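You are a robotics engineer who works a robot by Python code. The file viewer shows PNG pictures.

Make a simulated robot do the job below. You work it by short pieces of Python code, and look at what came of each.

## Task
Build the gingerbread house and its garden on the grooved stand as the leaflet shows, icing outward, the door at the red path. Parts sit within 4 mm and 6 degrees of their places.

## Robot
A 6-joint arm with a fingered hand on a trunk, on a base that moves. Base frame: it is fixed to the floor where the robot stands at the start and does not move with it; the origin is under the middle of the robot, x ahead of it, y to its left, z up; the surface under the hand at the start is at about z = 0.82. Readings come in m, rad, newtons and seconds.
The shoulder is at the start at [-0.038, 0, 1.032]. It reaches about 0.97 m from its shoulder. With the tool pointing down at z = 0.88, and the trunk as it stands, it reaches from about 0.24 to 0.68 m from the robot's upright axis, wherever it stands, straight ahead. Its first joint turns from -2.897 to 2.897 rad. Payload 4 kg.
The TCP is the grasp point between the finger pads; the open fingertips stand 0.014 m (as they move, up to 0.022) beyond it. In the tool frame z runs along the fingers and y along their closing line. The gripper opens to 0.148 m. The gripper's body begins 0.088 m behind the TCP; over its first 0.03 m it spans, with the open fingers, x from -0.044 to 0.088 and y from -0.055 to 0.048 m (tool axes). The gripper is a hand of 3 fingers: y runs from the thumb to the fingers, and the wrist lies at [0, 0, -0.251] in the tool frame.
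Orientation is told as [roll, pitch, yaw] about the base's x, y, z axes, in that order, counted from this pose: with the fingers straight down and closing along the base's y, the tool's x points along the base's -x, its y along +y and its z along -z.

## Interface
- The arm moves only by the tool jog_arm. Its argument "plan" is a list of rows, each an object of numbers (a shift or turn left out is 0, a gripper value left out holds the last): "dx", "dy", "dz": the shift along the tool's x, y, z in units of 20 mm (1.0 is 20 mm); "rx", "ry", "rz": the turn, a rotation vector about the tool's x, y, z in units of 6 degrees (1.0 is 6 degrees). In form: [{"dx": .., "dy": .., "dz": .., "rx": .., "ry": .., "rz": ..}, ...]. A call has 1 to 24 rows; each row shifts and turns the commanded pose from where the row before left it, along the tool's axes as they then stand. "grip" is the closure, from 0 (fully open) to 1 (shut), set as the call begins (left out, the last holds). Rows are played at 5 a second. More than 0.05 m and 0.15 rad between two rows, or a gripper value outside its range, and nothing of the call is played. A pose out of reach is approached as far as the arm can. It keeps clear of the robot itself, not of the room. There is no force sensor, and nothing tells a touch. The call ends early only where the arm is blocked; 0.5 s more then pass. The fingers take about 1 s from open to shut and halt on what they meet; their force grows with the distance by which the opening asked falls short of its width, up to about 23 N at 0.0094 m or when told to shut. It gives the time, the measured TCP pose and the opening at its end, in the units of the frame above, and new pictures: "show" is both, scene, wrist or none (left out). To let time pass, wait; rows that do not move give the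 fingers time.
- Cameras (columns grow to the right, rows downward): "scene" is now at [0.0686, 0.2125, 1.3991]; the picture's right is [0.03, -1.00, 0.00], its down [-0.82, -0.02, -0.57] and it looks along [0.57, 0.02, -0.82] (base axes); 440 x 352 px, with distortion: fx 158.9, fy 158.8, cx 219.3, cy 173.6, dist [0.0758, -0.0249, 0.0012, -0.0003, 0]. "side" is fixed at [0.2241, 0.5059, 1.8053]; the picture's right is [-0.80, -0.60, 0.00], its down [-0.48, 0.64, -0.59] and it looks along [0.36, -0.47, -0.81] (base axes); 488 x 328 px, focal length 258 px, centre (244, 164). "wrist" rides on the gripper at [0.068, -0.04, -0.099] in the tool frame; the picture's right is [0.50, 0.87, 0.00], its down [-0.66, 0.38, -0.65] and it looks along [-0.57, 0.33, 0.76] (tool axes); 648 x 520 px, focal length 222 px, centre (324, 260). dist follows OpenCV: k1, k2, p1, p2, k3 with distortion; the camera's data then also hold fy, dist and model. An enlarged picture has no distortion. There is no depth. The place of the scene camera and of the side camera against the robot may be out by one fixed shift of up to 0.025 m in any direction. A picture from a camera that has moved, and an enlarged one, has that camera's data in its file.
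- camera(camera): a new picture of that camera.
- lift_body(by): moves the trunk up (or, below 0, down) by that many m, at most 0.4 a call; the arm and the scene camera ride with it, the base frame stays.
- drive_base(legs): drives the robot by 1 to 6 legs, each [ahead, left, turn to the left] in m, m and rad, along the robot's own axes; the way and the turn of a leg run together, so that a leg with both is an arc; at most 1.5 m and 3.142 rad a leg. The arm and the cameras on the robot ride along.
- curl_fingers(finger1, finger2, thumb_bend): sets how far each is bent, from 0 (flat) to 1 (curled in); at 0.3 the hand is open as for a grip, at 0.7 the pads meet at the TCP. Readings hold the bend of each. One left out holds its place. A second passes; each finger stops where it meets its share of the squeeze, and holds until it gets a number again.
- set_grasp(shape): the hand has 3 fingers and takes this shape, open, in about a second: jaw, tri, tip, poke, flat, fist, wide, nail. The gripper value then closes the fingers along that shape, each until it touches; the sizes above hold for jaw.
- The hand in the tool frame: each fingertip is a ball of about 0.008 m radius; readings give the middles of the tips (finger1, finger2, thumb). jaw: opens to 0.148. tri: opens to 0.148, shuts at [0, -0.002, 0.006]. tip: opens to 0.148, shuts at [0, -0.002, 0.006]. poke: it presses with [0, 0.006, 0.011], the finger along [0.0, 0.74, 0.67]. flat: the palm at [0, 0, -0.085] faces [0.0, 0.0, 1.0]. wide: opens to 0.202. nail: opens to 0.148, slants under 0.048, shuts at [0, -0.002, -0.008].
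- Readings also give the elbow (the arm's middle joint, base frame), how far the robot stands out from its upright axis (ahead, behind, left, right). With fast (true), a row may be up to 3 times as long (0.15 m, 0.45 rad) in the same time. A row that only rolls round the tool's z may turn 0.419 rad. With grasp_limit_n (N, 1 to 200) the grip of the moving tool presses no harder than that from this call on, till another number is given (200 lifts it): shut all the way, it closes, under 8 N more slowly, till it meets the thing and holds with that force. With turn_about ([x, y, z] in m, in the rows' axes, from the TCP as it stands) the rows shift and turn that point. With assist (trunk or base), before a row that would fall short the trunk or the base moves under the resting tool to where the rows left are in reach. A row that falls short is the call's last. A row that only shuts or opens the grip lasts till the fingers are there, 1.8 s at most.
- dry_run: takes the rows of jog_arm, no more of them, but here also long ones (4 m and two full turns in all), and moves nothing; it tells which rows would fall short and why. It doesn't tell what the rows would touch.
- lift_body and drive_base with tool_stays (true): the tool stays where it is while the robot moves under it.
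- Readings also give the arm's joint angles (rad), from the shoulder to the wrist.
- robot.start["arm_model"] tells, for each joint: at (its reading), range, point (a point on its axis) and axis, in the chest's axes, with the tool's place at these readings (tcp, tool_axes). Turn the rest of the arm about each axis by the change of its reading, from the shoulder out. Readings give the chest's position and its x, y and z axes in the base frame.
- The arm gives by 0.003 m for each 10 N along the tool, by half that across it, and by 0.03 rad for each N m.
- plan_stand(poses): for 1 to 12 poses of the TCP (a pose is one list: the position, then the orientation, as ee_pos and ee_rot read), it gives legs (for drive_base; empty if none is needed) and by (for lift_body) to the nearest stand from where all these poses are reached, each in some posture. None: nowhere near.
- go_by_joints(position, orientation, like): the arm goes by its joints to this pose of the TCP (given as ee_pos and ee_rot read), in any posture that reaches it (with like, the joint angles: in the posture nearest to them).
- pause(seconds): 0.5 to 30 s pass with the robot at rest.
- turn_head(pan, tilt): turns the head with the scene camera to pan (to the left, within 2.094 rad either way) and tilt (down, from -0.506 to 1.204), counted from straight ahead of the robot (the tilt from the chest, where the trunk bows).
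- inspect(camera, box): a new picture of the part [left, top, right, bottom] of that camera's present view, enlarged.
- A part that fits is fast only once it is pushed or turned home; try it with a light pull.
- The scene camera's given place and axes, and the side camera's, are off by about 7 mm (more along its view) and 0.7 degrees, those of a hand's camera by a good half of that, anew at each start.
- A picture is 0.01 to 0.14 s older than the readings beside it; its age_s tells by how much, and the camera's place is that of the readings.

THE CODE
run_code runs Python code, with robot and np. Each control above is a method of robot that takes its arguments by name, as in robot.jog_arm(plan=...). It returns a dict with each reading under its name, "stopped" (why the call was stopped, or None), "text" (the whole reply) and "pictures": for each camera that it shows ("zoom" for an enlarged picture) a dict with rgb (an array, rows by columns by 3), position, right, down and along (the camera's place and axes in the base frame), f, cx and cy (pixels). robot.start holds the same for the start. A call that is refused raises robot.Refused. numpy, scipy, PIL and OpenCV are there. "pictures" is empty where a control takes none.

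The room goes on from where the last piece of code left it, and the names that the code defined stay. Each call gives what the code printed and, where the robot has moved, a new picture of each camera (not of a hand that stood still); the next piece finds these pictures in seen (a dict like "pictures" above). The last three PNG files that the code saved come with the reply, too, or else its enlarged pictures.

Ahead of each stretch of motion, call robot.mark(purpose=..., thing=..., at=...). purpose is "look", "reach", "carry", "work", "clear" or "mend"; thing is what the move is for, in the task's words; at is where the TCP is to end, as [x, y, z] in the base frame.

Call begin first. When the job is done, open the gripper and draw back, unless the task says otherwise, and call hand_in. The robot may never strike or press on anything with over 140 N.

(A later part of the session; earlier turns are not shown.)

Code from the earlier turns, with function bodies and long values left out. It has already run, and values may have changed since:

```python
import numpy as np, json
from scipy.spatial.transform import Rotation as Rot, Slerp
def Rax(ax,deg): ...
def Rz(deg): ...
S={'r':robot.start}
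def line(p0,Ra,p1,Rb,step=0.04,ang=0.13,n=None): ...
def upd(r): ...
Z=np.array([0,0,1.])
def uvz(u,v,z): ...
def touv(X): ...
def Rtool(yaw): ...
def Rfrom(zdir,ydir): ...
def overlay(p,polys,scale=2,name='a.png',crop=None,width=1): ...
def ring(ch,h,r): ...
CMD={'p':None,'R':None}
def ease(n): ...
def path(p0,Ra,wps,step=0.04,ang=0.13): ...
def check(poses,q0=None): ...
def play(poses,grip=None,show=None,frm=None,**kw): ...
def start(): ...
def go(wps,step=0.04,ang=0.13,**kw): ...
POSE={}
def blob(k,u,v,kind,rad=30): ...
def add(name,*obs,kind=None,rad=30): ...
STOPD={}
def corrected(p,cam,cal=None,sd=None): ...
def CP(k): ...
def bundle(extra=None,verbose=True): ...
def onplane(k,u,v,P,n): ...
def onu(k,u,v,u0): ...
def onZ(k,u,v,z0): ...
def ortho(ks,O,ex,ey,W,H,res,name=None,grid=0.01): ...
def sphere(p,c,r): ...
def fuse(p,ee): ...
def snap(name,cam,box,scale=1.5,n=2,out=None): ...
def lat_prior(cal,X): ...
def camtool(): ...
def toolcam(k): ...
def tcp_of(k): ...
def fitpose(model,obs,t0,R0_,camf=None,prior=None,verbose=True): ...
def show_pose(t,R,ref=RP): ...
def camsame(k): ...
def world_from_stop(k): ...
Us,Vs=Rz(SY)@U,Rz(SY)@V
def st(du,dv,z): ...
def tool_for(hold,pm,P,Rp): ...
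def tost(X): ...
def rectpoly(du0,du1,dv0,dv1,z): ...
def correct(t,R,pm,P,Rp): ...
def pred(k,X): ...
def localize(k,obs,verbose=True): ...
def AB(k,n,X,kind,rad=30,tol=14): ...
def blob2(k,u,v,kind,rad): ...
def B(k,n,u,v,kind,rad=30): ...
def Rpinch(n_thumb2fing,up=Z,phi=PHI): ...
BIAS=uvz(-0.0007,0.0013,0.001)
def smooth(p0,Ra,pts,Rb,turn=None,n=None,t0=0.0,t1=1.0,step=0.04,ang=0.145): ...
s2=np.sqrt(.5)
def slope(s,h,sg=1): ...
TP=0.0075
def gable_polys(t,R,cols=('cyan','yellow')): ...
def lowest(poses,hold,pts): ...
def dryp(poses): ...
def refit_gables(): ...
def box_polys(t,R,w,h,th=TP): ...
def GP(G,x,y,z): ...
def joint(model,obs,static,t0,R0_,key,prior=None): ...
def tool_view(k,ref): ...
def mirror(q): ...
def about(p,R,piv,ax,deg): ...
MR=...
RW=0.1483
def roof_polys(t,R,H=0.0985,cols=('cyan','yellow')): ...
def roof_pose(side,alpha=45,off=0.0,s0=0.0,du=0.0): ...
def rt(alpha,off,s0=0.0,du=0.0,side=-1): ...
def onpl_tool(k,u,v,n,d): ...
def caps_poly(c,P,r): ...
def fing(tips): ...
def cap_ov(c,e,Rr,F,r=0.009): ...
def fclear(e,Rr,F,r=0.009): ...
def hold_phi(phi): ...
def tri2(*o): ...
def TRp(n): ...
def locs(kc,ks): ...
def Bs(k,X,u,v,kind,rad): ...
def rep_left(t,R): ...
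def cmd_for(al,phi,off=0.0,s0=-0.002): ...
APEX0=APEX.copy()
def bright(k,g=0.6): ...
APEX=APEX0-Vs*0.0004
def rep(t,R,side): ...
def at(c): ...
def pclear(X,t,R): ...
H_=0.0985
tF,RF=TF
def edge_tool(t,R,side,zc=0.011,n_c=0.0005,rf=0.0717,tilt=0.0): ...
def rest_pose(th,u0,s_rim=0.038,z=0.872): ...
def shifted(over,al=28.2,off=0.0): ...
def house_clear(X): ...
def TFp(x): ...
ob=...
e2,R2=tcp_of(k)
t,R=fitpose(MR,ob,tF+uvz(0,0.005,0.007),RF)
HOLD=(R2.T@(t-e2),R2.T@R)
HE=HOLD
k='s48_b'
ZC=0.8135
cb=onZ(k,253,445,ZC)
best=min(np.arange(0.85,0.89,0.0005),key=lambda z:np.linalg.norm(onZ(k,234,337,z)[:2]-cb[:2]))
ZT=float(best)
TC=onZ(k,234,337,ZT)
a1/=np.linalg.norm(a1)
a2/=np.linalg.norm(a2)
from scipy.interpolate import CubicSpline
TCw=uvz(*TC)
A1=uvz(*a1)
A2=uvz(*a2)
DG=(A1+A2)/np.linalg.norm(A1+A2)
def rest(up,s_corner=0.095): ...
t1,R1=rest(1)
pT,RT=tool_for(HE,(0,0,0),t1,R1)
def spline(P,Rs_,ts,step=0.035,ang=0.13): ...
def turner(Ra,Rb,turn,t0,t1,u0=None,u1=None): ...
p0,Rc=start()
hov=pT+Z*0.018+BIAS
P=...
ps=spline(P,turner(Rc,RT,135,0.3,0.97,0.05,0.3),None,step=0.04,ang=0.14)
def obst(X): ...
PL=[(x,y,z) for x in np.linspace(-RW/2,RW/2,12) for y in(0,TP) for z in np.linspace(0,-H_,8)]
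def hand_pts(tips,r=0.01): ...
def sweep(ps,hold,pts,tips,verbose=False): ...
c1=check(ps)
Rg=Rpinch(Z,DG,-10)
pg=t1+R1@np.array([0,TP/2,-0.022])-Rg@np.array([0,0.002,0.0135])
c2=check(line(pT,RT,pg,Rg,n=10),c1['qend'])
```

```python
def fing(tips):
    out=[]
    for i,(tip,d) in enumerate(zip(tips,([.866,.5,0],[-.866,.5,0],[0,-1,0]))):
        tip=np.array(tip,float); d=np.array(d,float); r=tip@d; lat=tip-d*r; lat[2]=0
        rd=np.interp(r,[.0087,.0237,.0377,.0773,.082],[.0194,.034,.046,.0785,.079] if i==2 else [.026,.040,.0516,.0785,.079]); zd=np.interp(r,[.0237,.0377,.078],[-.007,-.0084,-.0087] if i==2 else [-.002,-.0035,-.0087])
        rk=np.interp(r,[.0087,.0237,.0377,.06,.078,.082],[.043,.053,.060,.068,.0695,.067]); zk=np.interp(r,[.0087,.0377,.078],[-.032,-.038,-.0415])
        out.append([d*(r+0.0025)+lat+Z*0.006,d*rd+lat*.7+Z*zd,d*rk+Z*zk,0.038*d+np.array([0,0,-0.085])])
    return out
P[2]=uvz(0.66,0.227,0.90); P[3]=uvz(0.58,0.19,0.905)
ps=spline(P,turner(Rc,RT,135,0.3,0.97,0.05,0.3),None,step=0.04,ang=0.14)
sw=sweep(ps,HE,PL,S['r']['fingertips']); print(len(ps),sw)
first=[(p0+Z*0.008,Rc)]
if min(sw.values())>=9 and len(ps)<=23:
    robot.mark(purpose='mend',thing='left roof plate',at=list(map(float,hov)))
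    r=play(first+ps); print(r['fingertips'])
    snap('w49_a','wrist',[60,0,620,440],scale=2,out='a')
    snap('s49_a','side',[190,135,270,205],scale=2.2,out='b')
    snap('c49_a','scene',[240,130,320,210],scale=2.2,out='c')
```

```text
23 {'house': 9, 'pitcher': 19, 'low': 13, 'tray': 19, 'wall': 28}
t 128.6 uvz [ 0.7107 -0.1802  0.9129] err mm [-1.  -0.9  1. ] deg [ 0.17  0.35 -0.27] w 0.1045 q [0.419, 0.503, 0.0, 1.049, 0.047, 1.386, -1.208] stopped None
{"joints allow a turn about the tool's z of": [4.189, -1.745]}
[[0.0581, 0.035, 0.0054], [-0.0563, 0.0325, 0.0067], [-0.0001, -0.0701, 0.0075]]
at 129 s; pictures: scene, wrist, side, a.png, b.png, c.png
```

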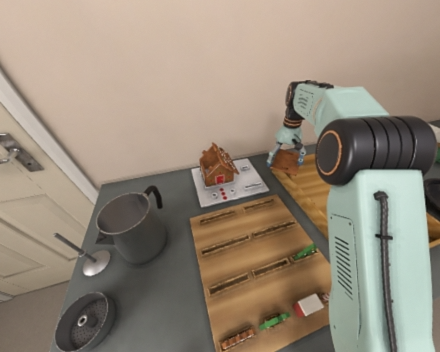

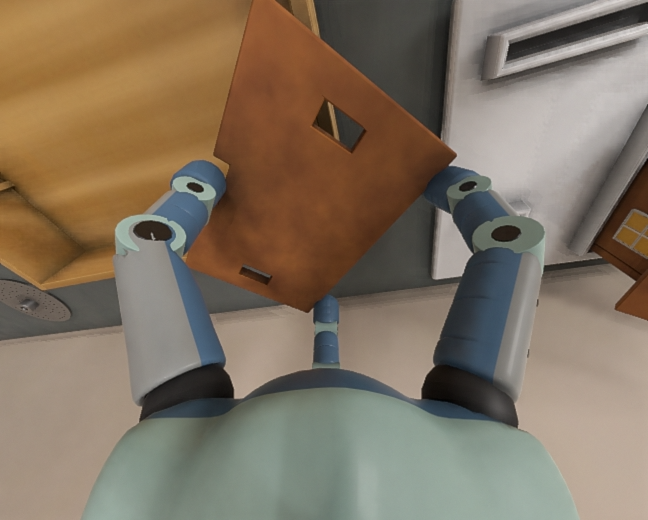

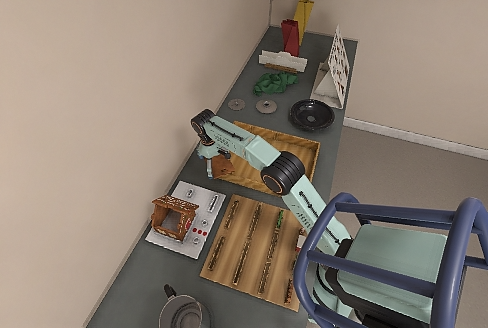

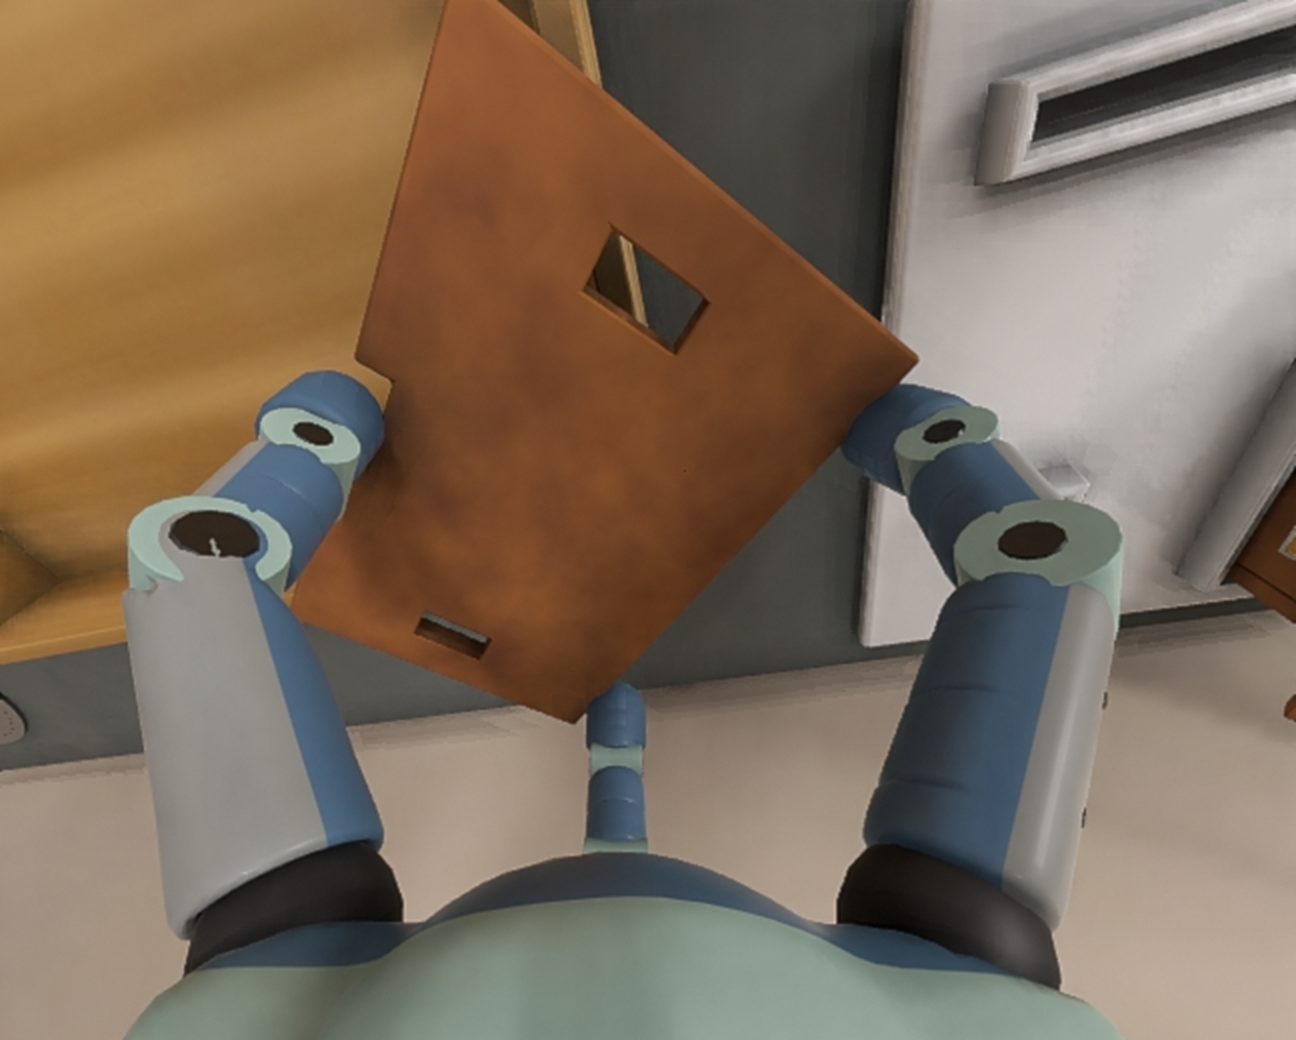

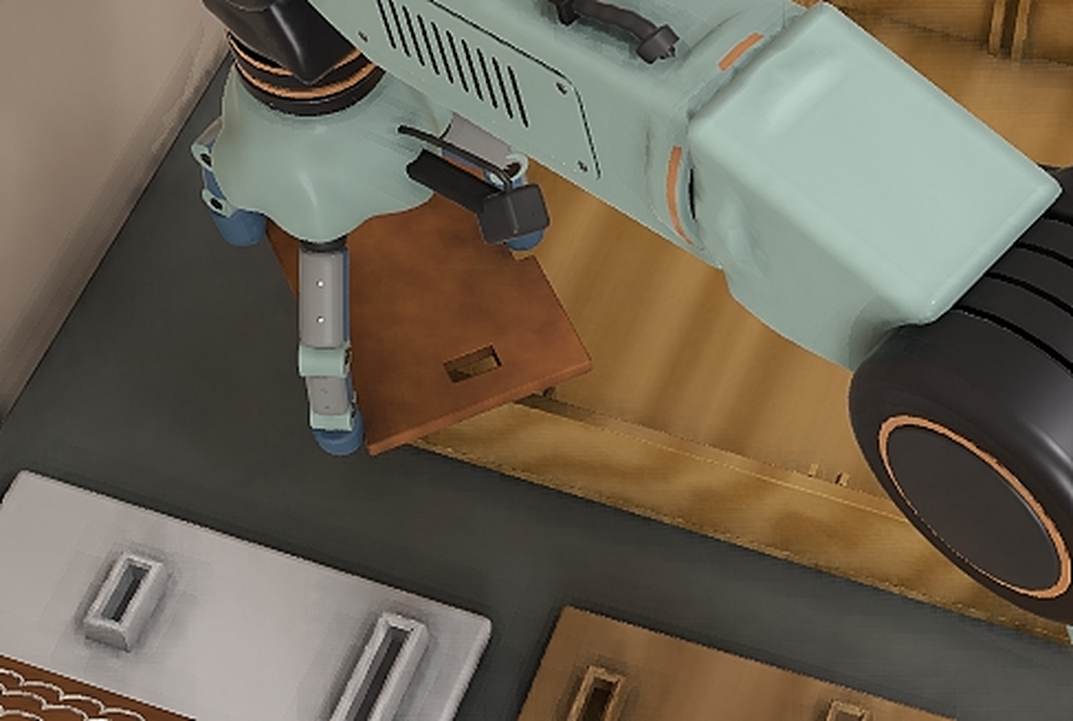

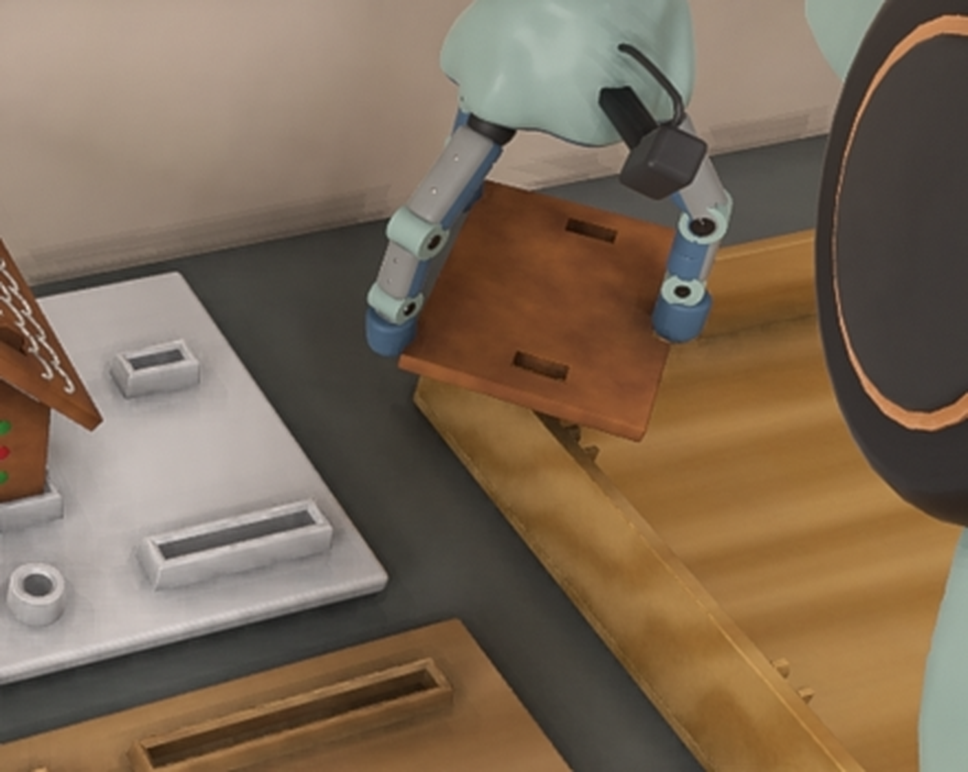

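```python
k='w49_a'; kc='c49_a'; ks='s49_a'
localize(kc,[(kc,'treeslot',157,355),(kc,'fslot',236,530),(kc,'sockR',37,581)])
localize(ks,[(ks,'treeslot',127,585)])
e2,R2=tcp_of(k)
ob=[(k,)+o[1:] for o in ob]+[(kc,(-RW/2,TP,-H_),402,355),(kc,(-RW/2,0,-H_),400,366),(kc,(-RW/2,0,0),640,441),(kc,(RW/2,TP,-H_),487,181),(kc,(-0.0604,TP,-0.0347),563,380),(kc,(-0.0488,TP,-0.0565),518,350),(ks,(-RW/2,TP,0),591,360),(ks,(-RW/2,0,-H_),372,456),(ks,(-0.0604,TP,-0.0347),502,365),(ks,(-0.0488,TP,-0.0565),444,362)]
t,R=joint(MR,ob,[],e2+R2@HE[0],R2@HE[1],('wrist',POSE[k]['stop']))
show_pose(t,R,R1); print('target',touv(t1),'centre height over rim',(t+R@np.array([0,0,-0.05]))[2]-ZT)
X,e=tri2((kc,780,663),(ks,814,466)); print('rib',touv(X),e)
pb=correct(t,R,(0,0,-0.05),t1+R1@np.array([0,0,-0.05])+Z*0.0003,R1); print(touv(pb[0]-CMD['p']))
```

```text
c49_a shift [-0.7  0.  -1.   0.2  0.9 -0.2] res [0.16 0.8  0.56]
s49_a shift [-0.3  1.1 -0.5  1.2  0.5  0.4] res [0.32]
res [0.3 1.6 1.2 0.7 0.9 0.7 0.4 0.4 0.8 1.1 0.7 1.1 1.2 1.2 0.8 1.3 1.5 2.2 1.5 1. ] stop [ 0.1  0.9 -1.6  0.1  0.3 -0.3]
uvz [ 0.6588 -0.2304  0.8918] rot about u,v,z [-0.19  0.64 -0.38]
target [ 0.6603 -0.2319  0.8735] centre height over rim 0.017747837462175786
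rib [ 0.5092 -0.1749  0.8691] [0.0004 0.0004]
[ 0.001  -0.0012 -0.0172]
at 129 s; pictures: none, as the robot has not moved
```

```python
robot.mark(purpose='mend',thing='left roof plate',at=list(map(float,pb[0])))
p0,Rc=start(); r=play([(p0+(pb[0]-p0)*s,pb[1]) for s in(0.45,0.75,0.92,1.0)]); print(r['fingertips'])
snap('w50_a','wrist',[60,0,620,440],scale=1.5,out=None)
snap('c50_a','scene',[258,145,308,190],scale=2.2,out='c')
snap('s50_a','side',[200,145,250,190],scale=2.2,out='b')
```

```text
t 129.8 uvz [ 0.7124 -0.1832  0.8935] err mm [-0.3 -2.6 -1.2] deg [-0.18  0.26 -0.07] w 0.1045 q [0.419, 0.503, 0.0, 1.1, 0.049, 1.319, -1.222] stopped None
{"joints allow a turn about the tool's z of": [4.189, -1.745]}
[[0.0581, 0.035, 0.0054], [-0.0563, 0.0325, 0.0067], [-0.0001, -0.0701, 0.0075]]
at 130 s; pictures: scene, wrist, side, c.png, b.png
```

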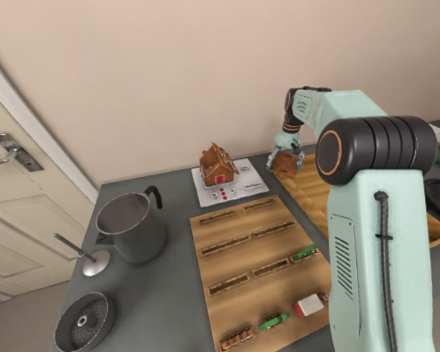

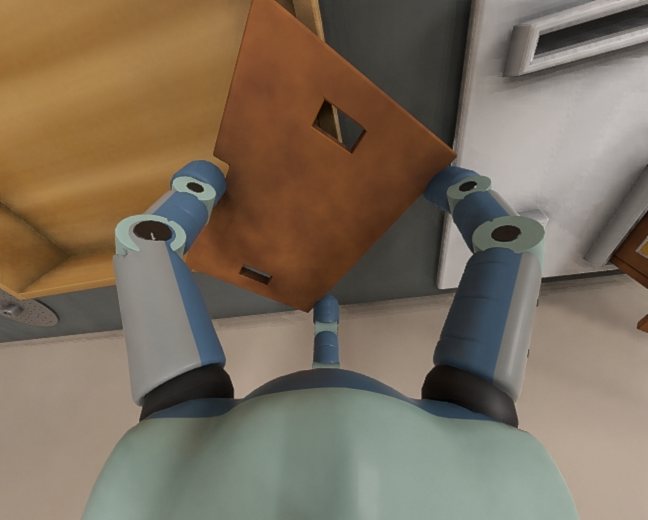

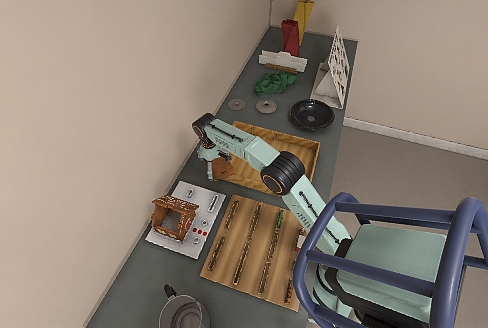

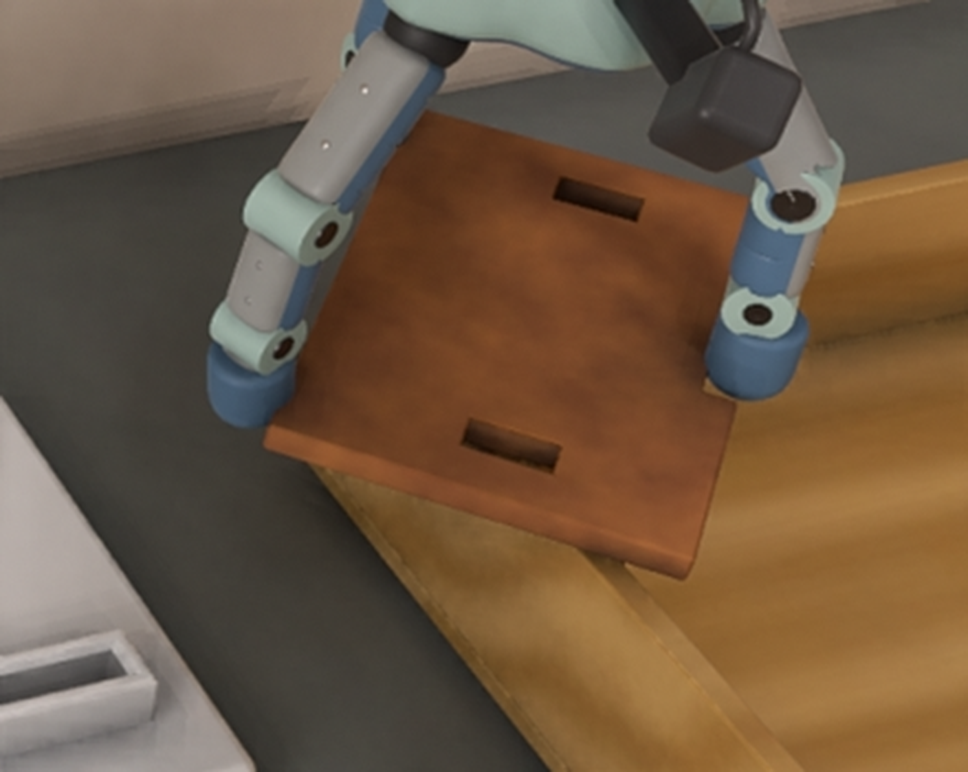

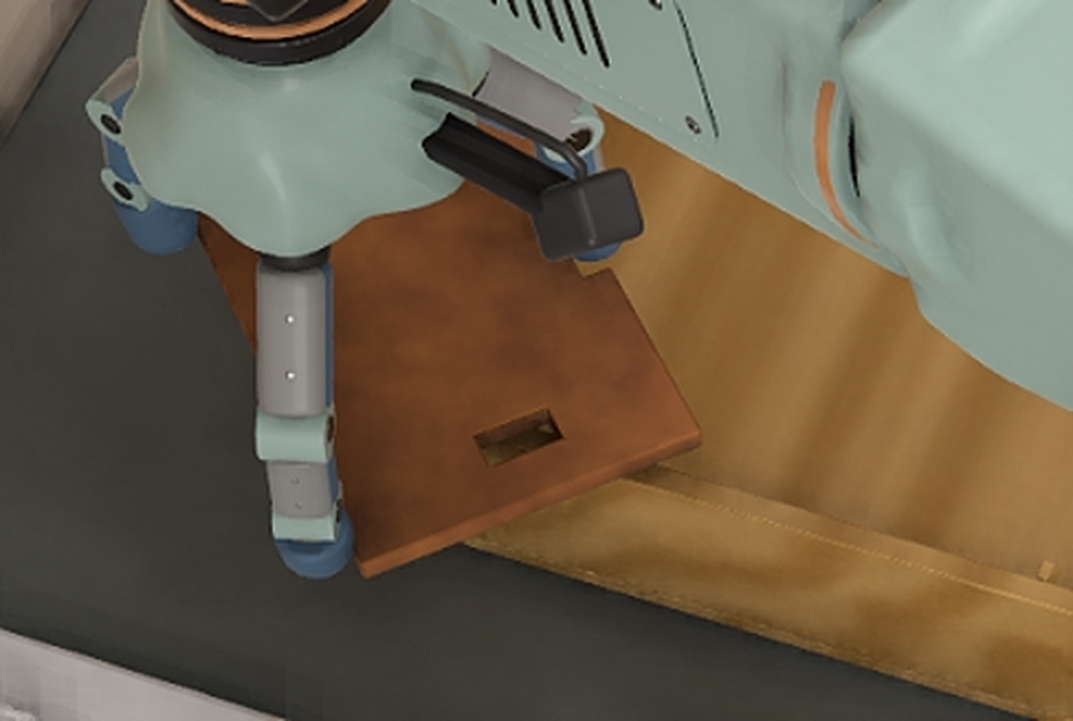

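```python
X,e=tri2(('c50_a',582,549),('s50_a',622,478)); print('crossing',touv(X),e)
Rg=Rpinch(Z,DG,-18)
def pinch_pose(t,R,Rg,depth=0.022,yc=0.001): return t+R@np.array([0,TP/2,-depth])-Rg@np.array([0,yc,0.0135])
pg=pinch_pose(t1,R1,Rg)+Z*0.002; pre=pg+DG*0.046+Z*0.002+BIAS
p0,Rc=start(); up=p0+Z*0.035
sw=smooth(up,Rc,[up+Z*0.045+DG*0.04,pre+Z*0.075+DG*0.02,pre],Rg,t0=0.0,t1=0.85,ang=0.14)
def tips_for(g):
    r=0.082-0.074*g; return [[.866*r,.5*r,.006],[-.866*r,.5*r,.006],[0,-r,.006]]
for g in(0.05,0.7):
    Hp=hand_pts(tips_for(g))
    print(g,[round(1000*pclear(p+Hp@Rr.T,t1,R1).min()) for p,Rr in [(up,Rc)]+sw],[round(1000*((p+Hp@Rr.T)[:,2].min()-0.8215)) for p,Rr in sw],sweep(sw,None,None,tips_for(g)))
print(len(sw),check([(up,Rc)]+sw)); print(dryp([(up,Rc)]+sw))
Hp=hand_pts(tips_for(0.7)); print([round(1000*pclear(pre-BIAS-DG*s+Hp@Rg.T,t1,R1).min(),1) for s in np.arange(0,0.047,0.0077)])
```

```text
crossing [ 0.6265 -0.1645  0.8737] [0.0006 0.0006]
0.05 [26, 33, 36, 40, 44, 48, 51, 53, 55, 56, 33] [87, 85, 80, 73, 65, 54, 40, 24, 8, -26] {'house': 128, 'pitcher': 429, 'low': -18, 'tray': 37, 'wall': 78}
0.7 [24, 33, 37, 39, 38, 36, 34, 32, 30, 28, 16] [93, 97, 98, 97, 94, 89, 79, 67, 48, 12] {'house': 161, 'pitcher': 456, 'low': 20, 'tray': 41, 'wall': 106}
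10 {'err': 0.0, 'qmin': array([ 0.42,  0.38,  0.  ,  1.02,  0.06,  1.31, -2.35]), 'qmax': array([ 1.01,  0.68,  0.  ,  1.5 ,  1.35,  1.63, -1.22]), 'qend': array([ 1.  ,  0.68,  0.  ,  1.5 ,  1.35,  1.62, -2.35])}
every row is in reach

[15.7, 12.2, 9.2, 5.5, 5.5, 5.5, 5.5]
at 130 s; pictures: scene, wrist, side
```

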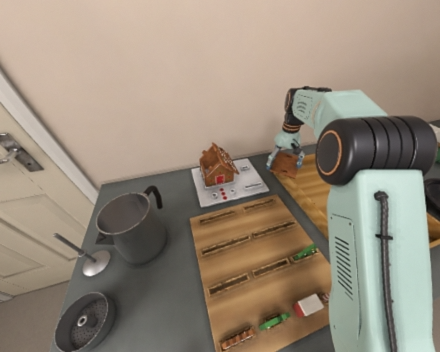

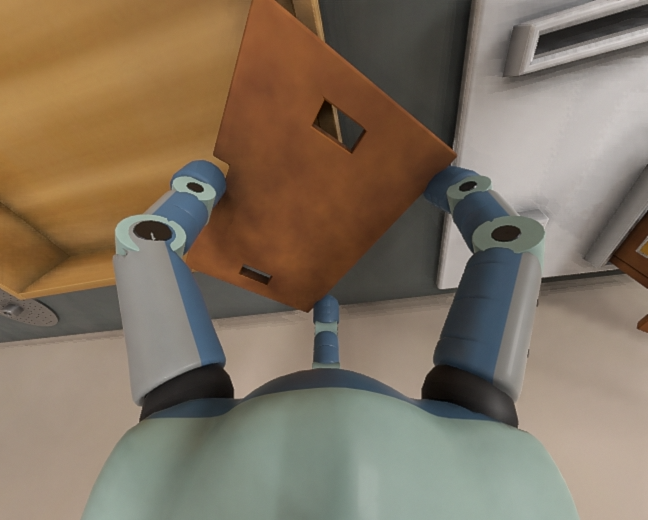

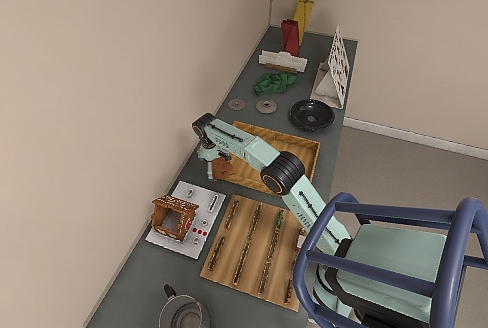

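```python
robot.mark(purpose='mend',thing='left roof plate',at=list(map(float,pre)))
r=play([(p0,Rc),(p0+Z*0.003,Rc),(p0+Z*0.015,Rc),(up,Rc)],grip=0.05)
sw2=sw[:-1]+line(*sw[-2],*sw[-1],n=2)
r=play(sw2,grip=0.7); print(r['fingertips'])
snap('w51_a','wrist',[100,0,620,440],scale=2,out='a')
snap('c51_a','scene',[258,140,338,215],scale=2.5,out='c')
snap('s51_a','side',[200,135,280,195],scale=2.5,out='b')
```

```text
t 131.0 uvz [ 0.7126 -0.1822  0.9315] err mm [-0.1 -1.7  1.8] deg [-0.26  0.18 -0.07] w 0.1409 q [0.424, 0.49, 0.0, 1.016, 0.049, 1.414, -1.222] stopped None
{"joints allow a turn about the tool's z of": [4.189, -1.745]}
t 133.6 uvz [ 0.6337 -0.2577  0.886 ] err mm [ 0.7 -1.3  0.5] deg [ 0.02  0.23 -0.1 ] w 0.0447 q [1.002, 0.677, 0.0, 1.492, 1.351, 1.621, -2.342] stopped None
{"joints allow a turn about the tool's z of": [5.236, -0.524]}
[[0.0265, 0.0147, 0.0063], [-0.0263, 0.0145, 0.0053], [0.0007, -0.0301, 0.0052]]
at 134 s; pictures: scene, wrist, side, a.png, c.png, b.png
```

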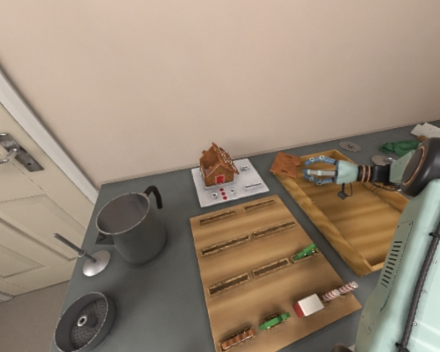

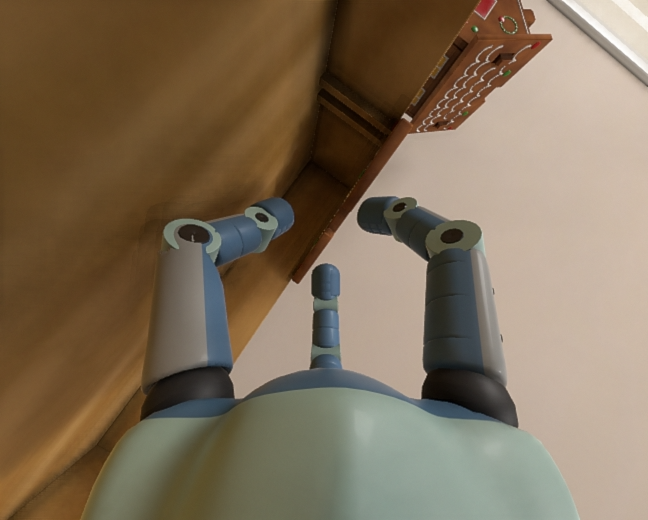

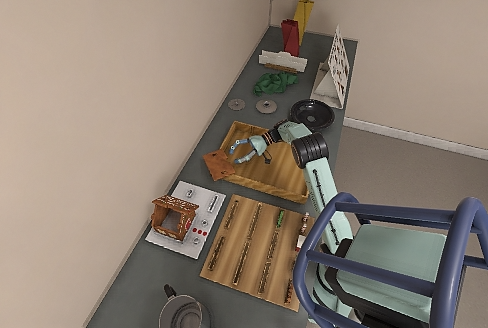

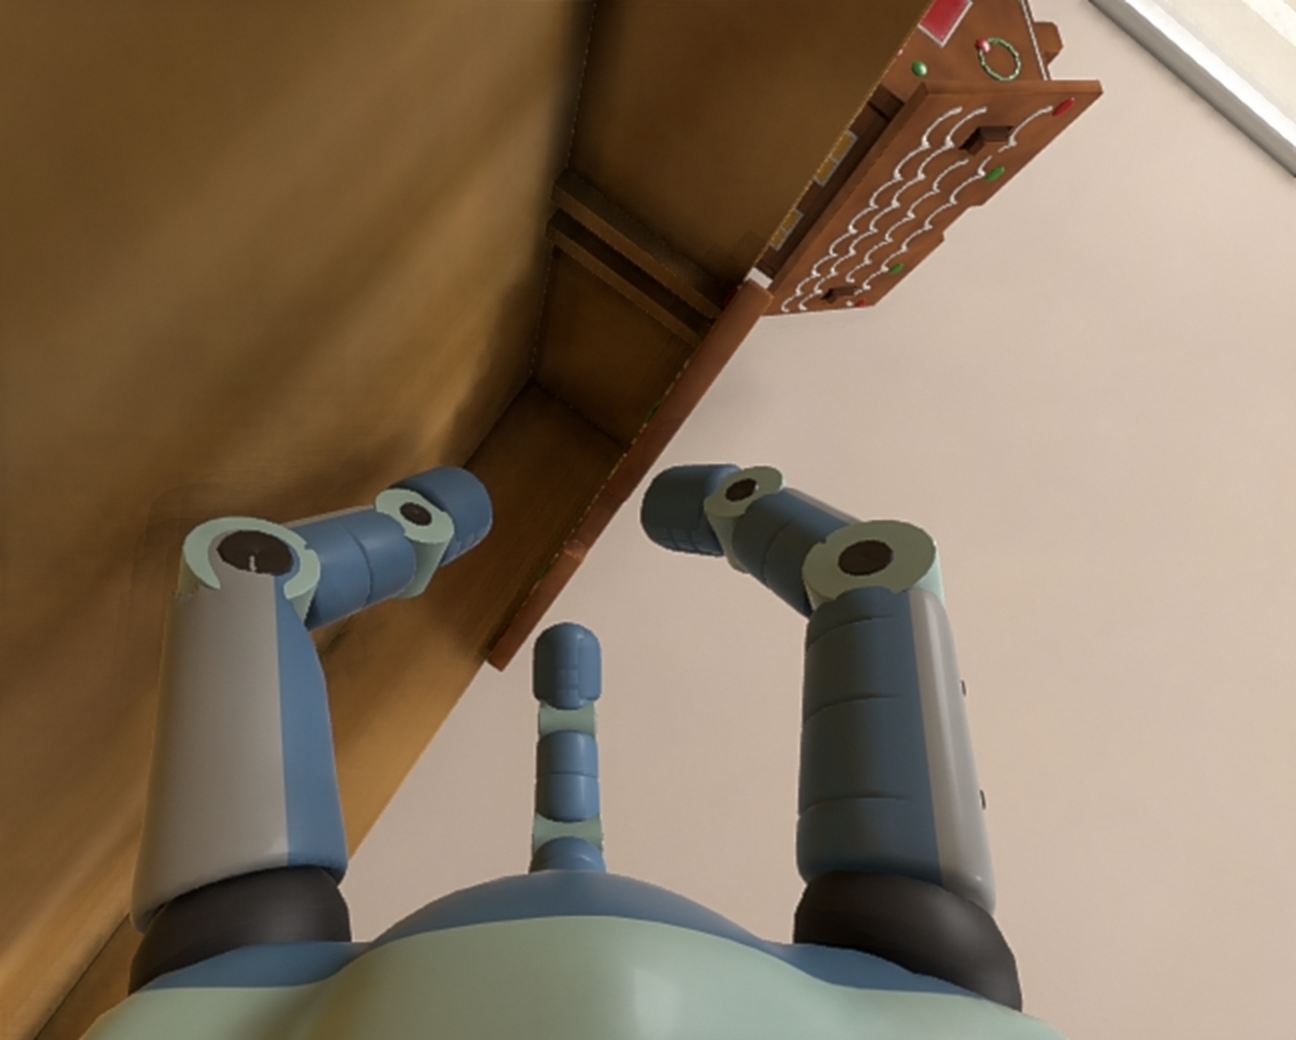

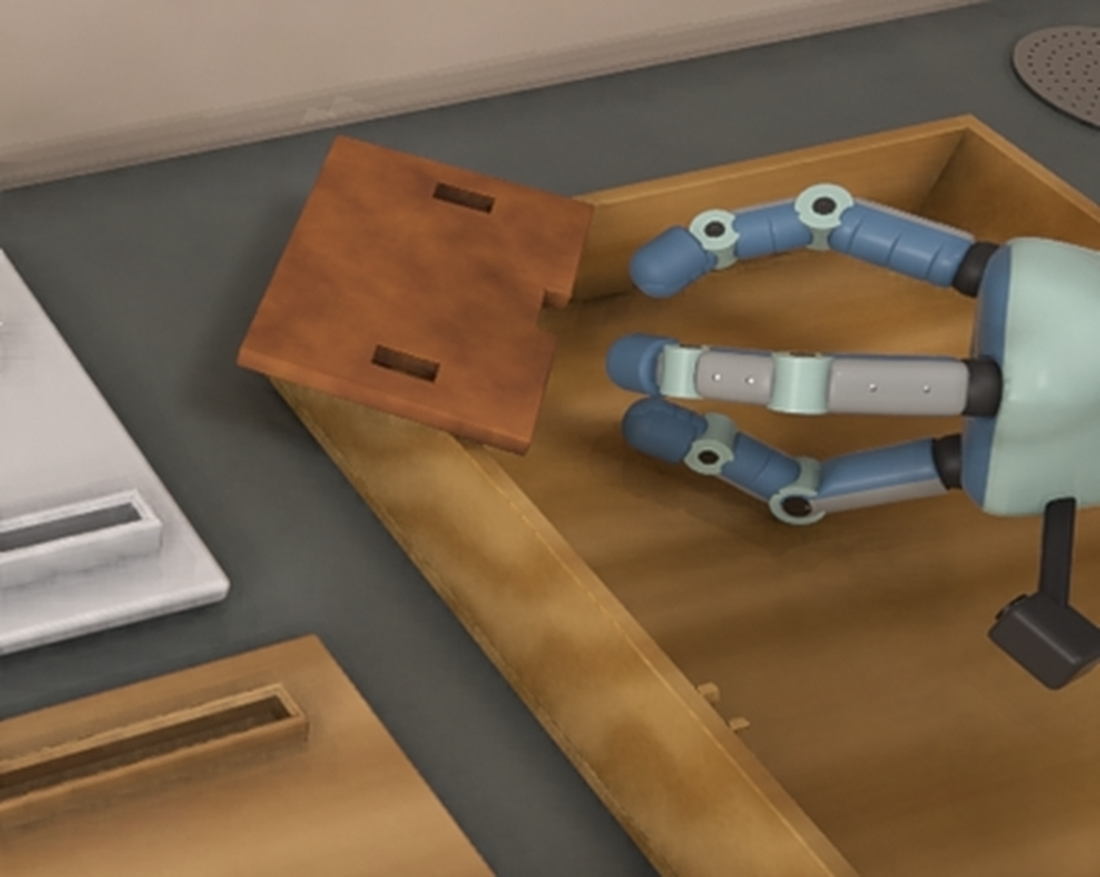

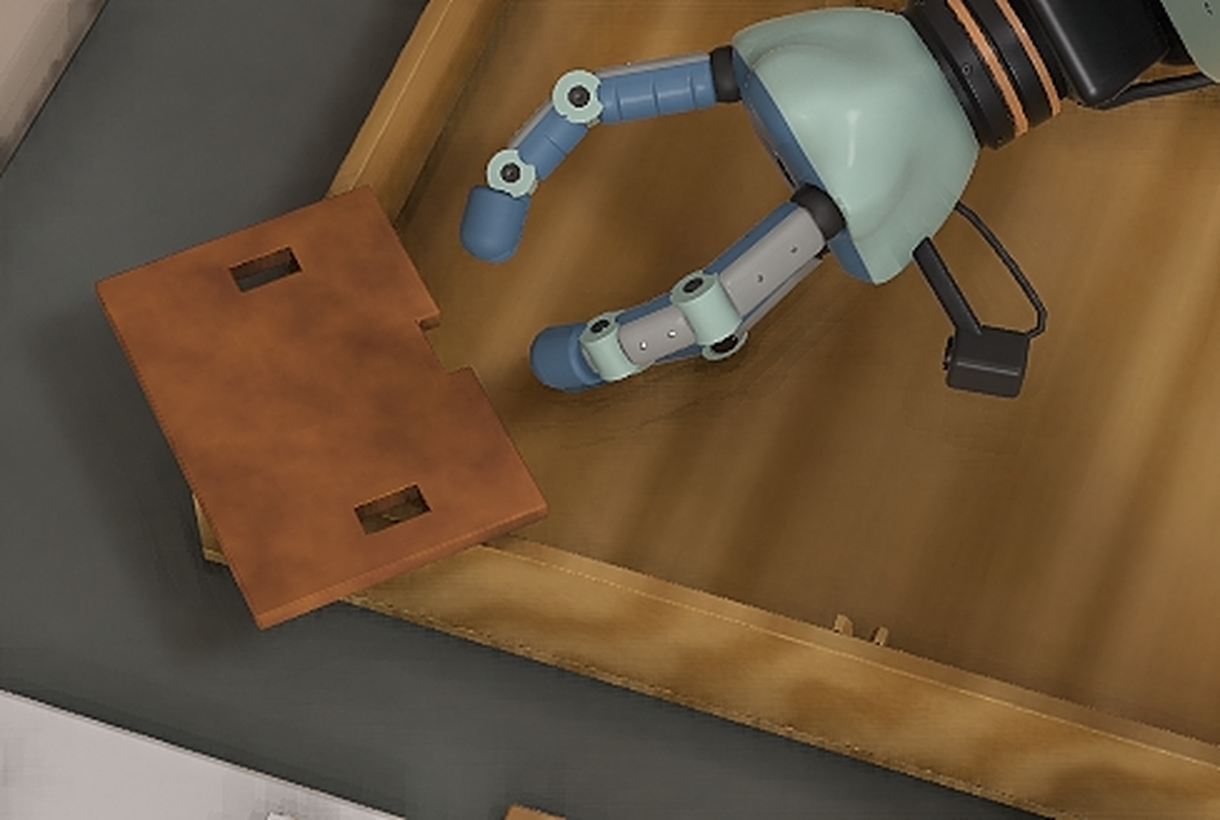

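```python
k='w51_a'; kc='c51_a'; ks='s51_a'
ob=[(kc,(-RW/2,TP,-H_),239,347),(kc,(-RW/2,0,-H_),238,364),(kc,(-RW/2,0,0),525,456),(kc,(RW/2,TP,-H_),340,135),(kc,(RW/2,TP,0),596,205),(kc,(-0.0604,TP,-0.0347),433,383),(kc,(-0.0488,TP,-0.0565),377,344),(kc,(0.0128,TP,-0.008),545,289),(kc,(0.0488,TP,-0.0347),490,213),
 (ks,(-RW/2,TP,0),548,505),(ks,(-RW/2,0,-H_),261,630),(ks,(RW/2,TP,-H_),95,284),(ks,(RW/2,TP,0),371,184),(ks,(-0.0604,TP,-0.0347),431,510),(ks,(-0.0488,TP,-0.0565),354,509),(ks,(-0.0128,TP,0),471,366),(ks,(0.0128,TP,-0.008),418,321),
 (k,(-RW/2,TP,0),774,294),(k,(-RW/2,0,0),747,277),(k,(RW/2,TP,0),503,671),(k,(RW/2,0,0),485,660)]
def TRn(n): return TR0[0]+TR0[1]@np.array(MR[n] if isinstance(n,str) else n)
APEX=APEX0+Vs*0.0002; TR0=roof_pose(-1,45,-0.0003,0.001,-0.0012)
stw=[Bs(k,TRn('redL'),1064,106,'red',15),Bs(k,TRn('gL'),995,174,'green',15),(k,TRn((-RW/2,0,-H_)),925,95)]
t,R=joint(MR,ob,stw,t1,R1,('wrist',POSE[k]['stop'])); show_pose(t,R,R1); T1=(t,R)
e2,R2=tcp_of(k)
for n,o in(('f2 distal',[(kc,715,229),(ks,510,173)]),('f2 kn',[(kc,824,206),(ks,578,96)]),('thumb kn',[(kc,796,506),(ks,724,345)])):
    X,e=tri2(*o); print(n,(R2.T@(X-e2)).round(4),touv(X),e)
pg=pinch_pose(t,R,R2)+Z*0.001; goal=CMD['p']+(pg-e2); print(touv(goal-CMD['p']))
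```

```text
res [1.3 0.4 1.2 0.6 1.1 0.4 0.2 0.6 0.5 0.2 0.7 1.7 1.2 0.7 0.1 0.4 0.7 0.8 1.1 1.7 0.9 1.1 1.2 1.4] stop [-3.5 -4.3 -2.1 -4.1  1.2 -0.6]
uvz [ 0.6603 -0.2327  0.8746] rot about u,v,z [ 0.39 -0.02  0.24]
f2 distal [-0.0362  0.0291 -0.0035] [ 0.6582 -0.2833  0.9113] [0.0003 0.0003]
f2 kn [-0.0454  0.034  -0.0359] [ 0.6436 -0.3103  0.9262] [0.0003 0.0003]
thumb kn [ 0.0095 -0.0581 -0.0359] [ 0.5845 -0.2907  0.8389] [0.0004 0.0004]
[0.0377 0.0348 0.0001]
at 134 s; pictures: none, as the robot has not moved
```

```python
robot.mark(purpose='mend',thing='left roof plate',at=list(map(float,goal)))
p0,Rc=start(); r=play([(p0+(goal-p0)*s,Rc) for s in(0.35,0.68,0.9,1.0)]); print(r['fingertips'])
snap('w52_a','wrist',[220,40,560,380],scale=2,out='a')
snap('c52_a','scene',[265,145,325,195],scale=2.5,out='c')
snap('s52_a','side',[200,135,260,185],scale=2.5,out='b')
```

```text
t 134.7 uvz [ 0.6723 -0.2222  0.8874] err mm [ 1.7 -0.6  1.8] deg [-0.06  0.31 -0.1 ] w 0.0451 q [0.913, 0.648, 0.0, 1.518, 1.4, 1.548, -2.325] stopped None
{"joints allow a turn about the tool's z of": [5.236, -0.524]}
[[0.0265, 0.0147, 0.0063], [-0.0263, 0.0145, 0.0053], [0.0007, -0.0301, 0.0052]]
at 135 s; pictures: scene, wrist, side, a.png, c.png, b.png
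```

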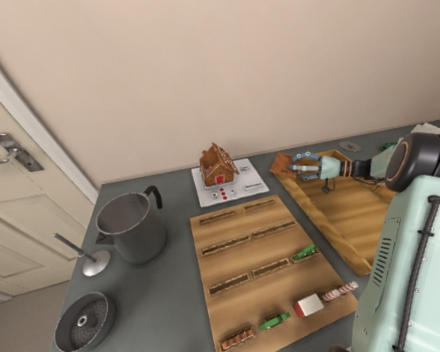

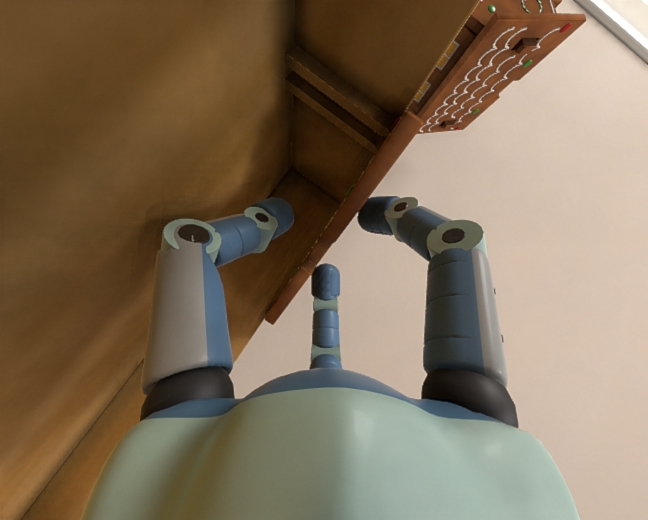

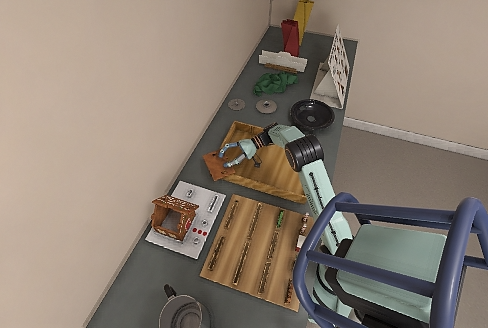

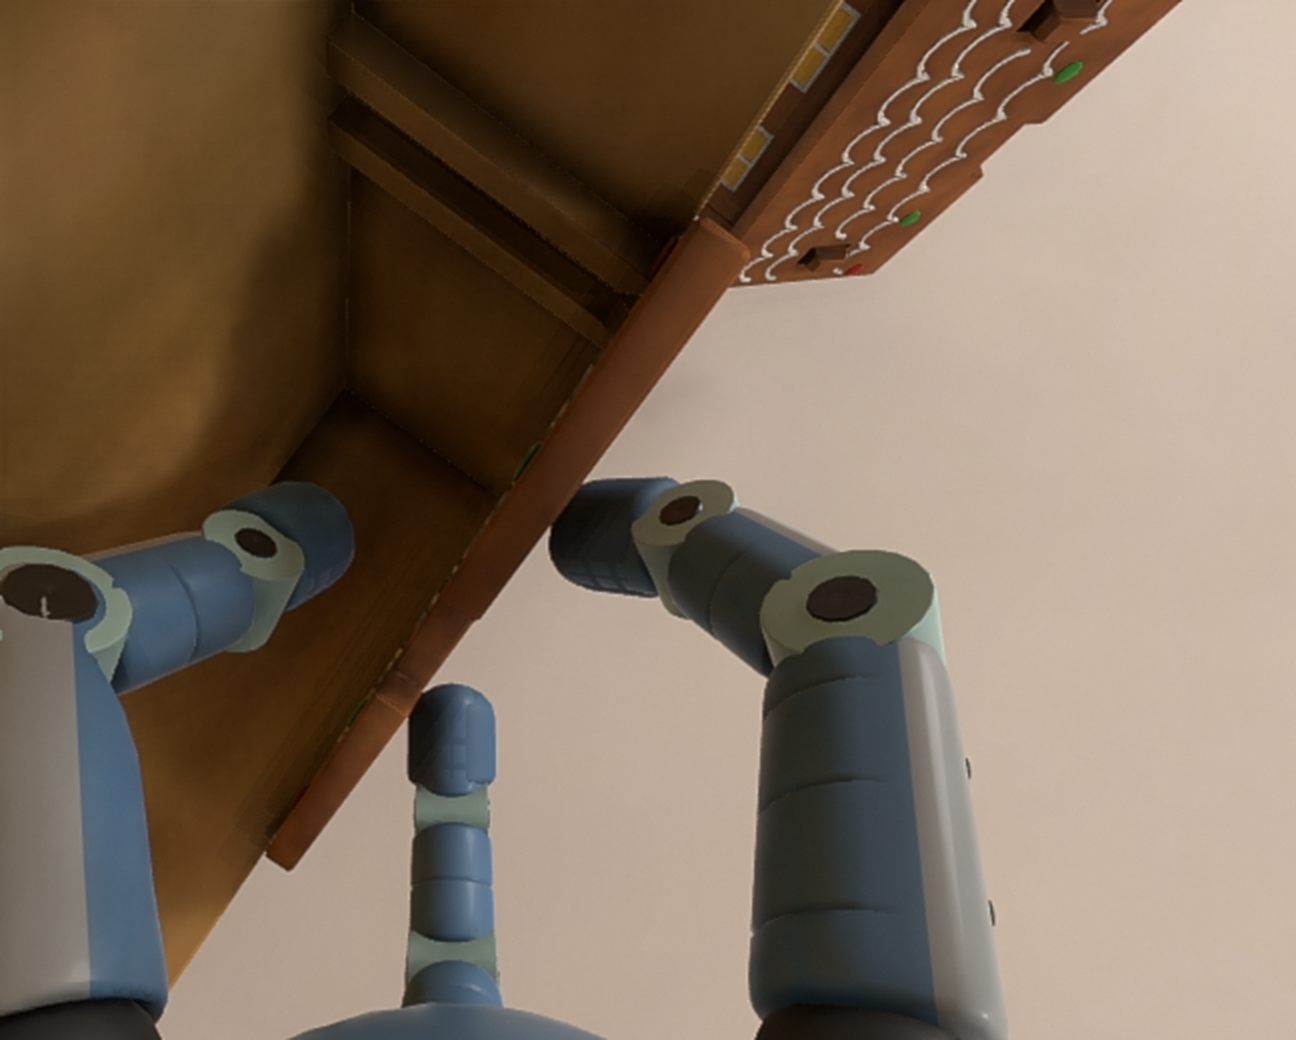

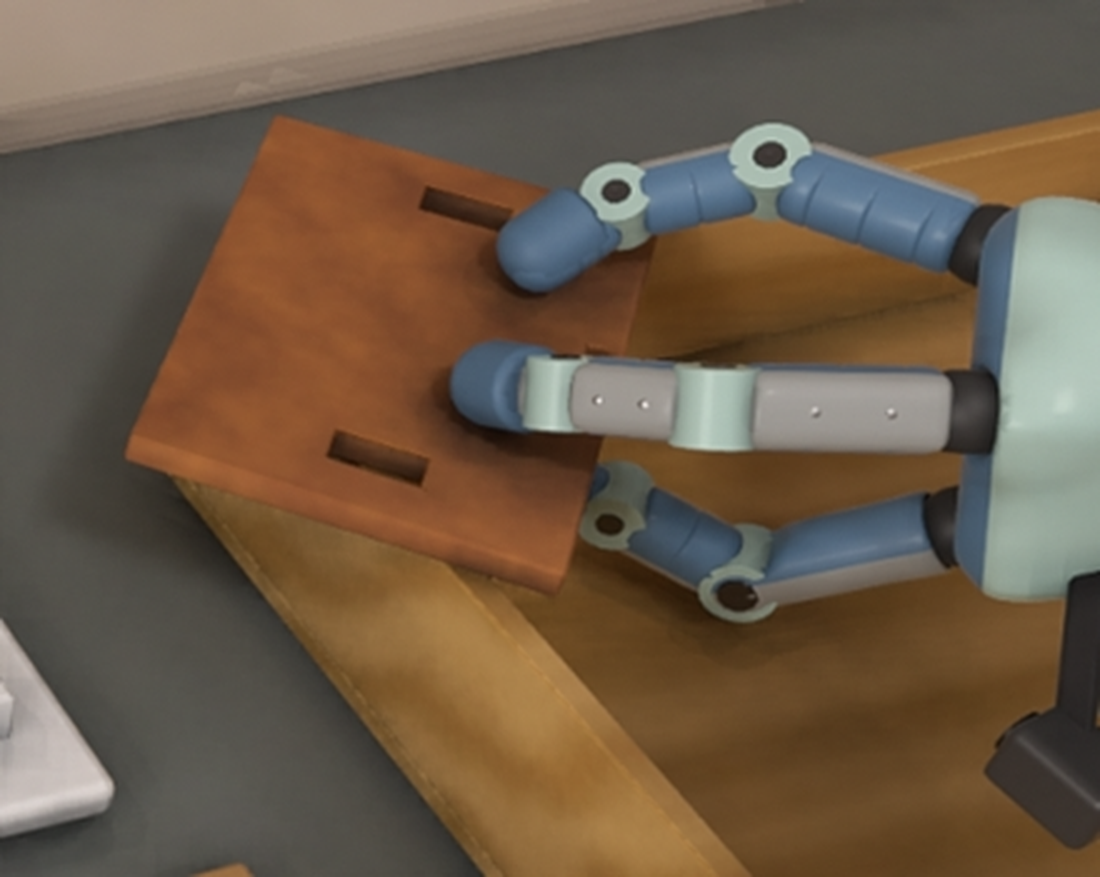

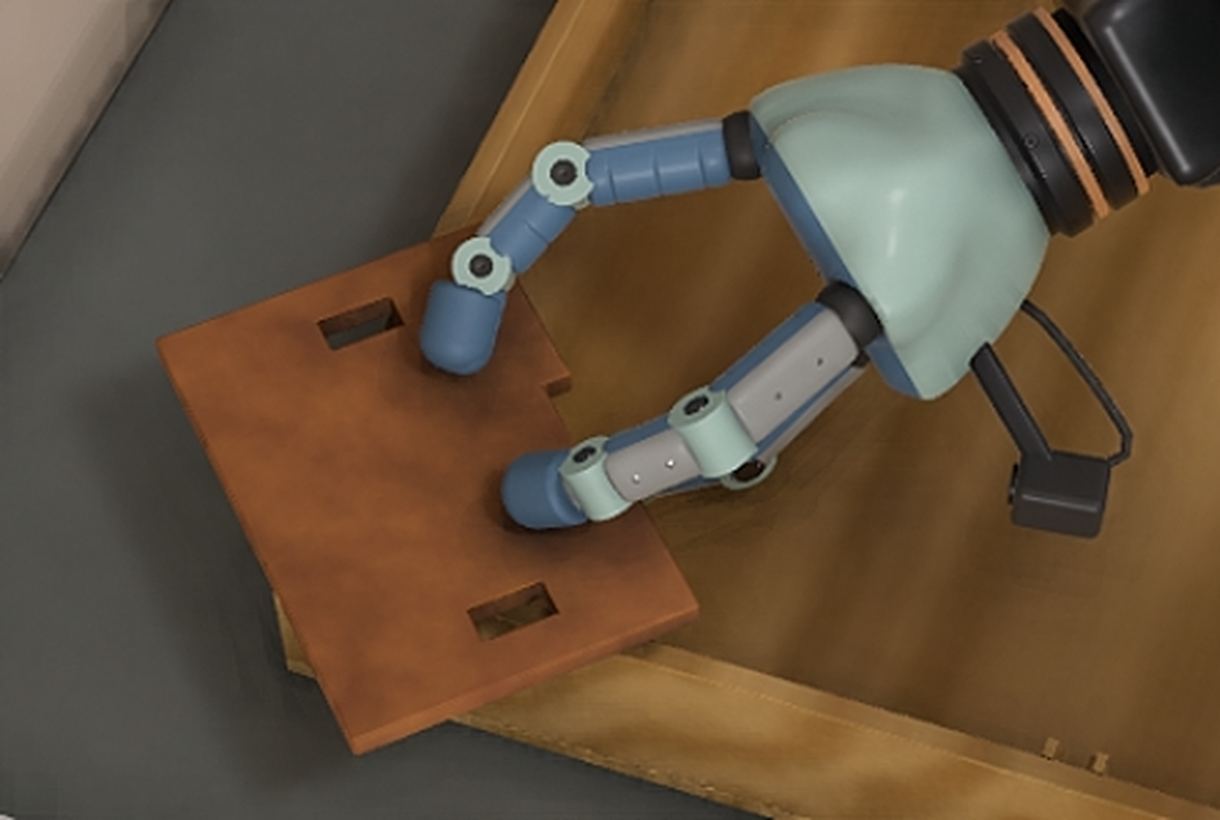

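```python
k='w52_a'
def T1p(x): return T1[0]+T1[1]@np.array(x)
STOPD[('wrist',POSE[k]['stop'])]=STOPD[('wrist',POSE['w51_a']['stop'])].copy()
t,R=joint(MR,[(k,(-RW/2,TP,0),749,255),(k,(-RW/2,0,0),704,220),(k,(RW/2,TP,0),291,871),(k,(RW/2,0,0),264,855),(k,(-0.0128,TP,0),481,618),(k,(0.0128,TP,0),408,716),(k,(0.0128,0,0),376,695)],[Bs(k,TRn('gL'),1068,72,'green',20),Bs(k,TRn('gR'),909,218,'green',15)],*T1,('wrist',POSE[k]['stop']),prior=np.r_[[.001]*3,[.004]*3])
e2,R2=tcp_of(k); X=R2.T@(t+R@np.array([0,TP/2,-0.022])-e2); print(X)
if -0.002<X[1]<0.004:
    robot.mark(purpose='mend',thing='left roof plate',at=list(map(float,CMD['p'])))
    r=upd(robot.curl_fingers(finger1=0.655,finger2=0.655,thumb_bend=0.78)); print(r['fingertips'],r['gripper_width'],r['t'])
    snap('w53_a','wrist',[220,40,560,380],scale=2,out='a')
    snap('c53_a','scene',[265,145,325,195],scale=2.5,out='c')
```

```text
res [2.4 1.4 0.5 0.3 2.1 0.4 1.  0.7 0.5] stop [-1.9 -3.  -4.6 -1.9  0.9 -0.4]
[-0.0003  0.0011  0.014 ]
[[0.0163, 0.0126, 0.0074], [-0.0162, 0.012, 0.0065], [0.0, -0.0104, 0.0061]] 0.0126 136.0
at 136 s; pictures: scene, wrist, side, a.png, c.png
```

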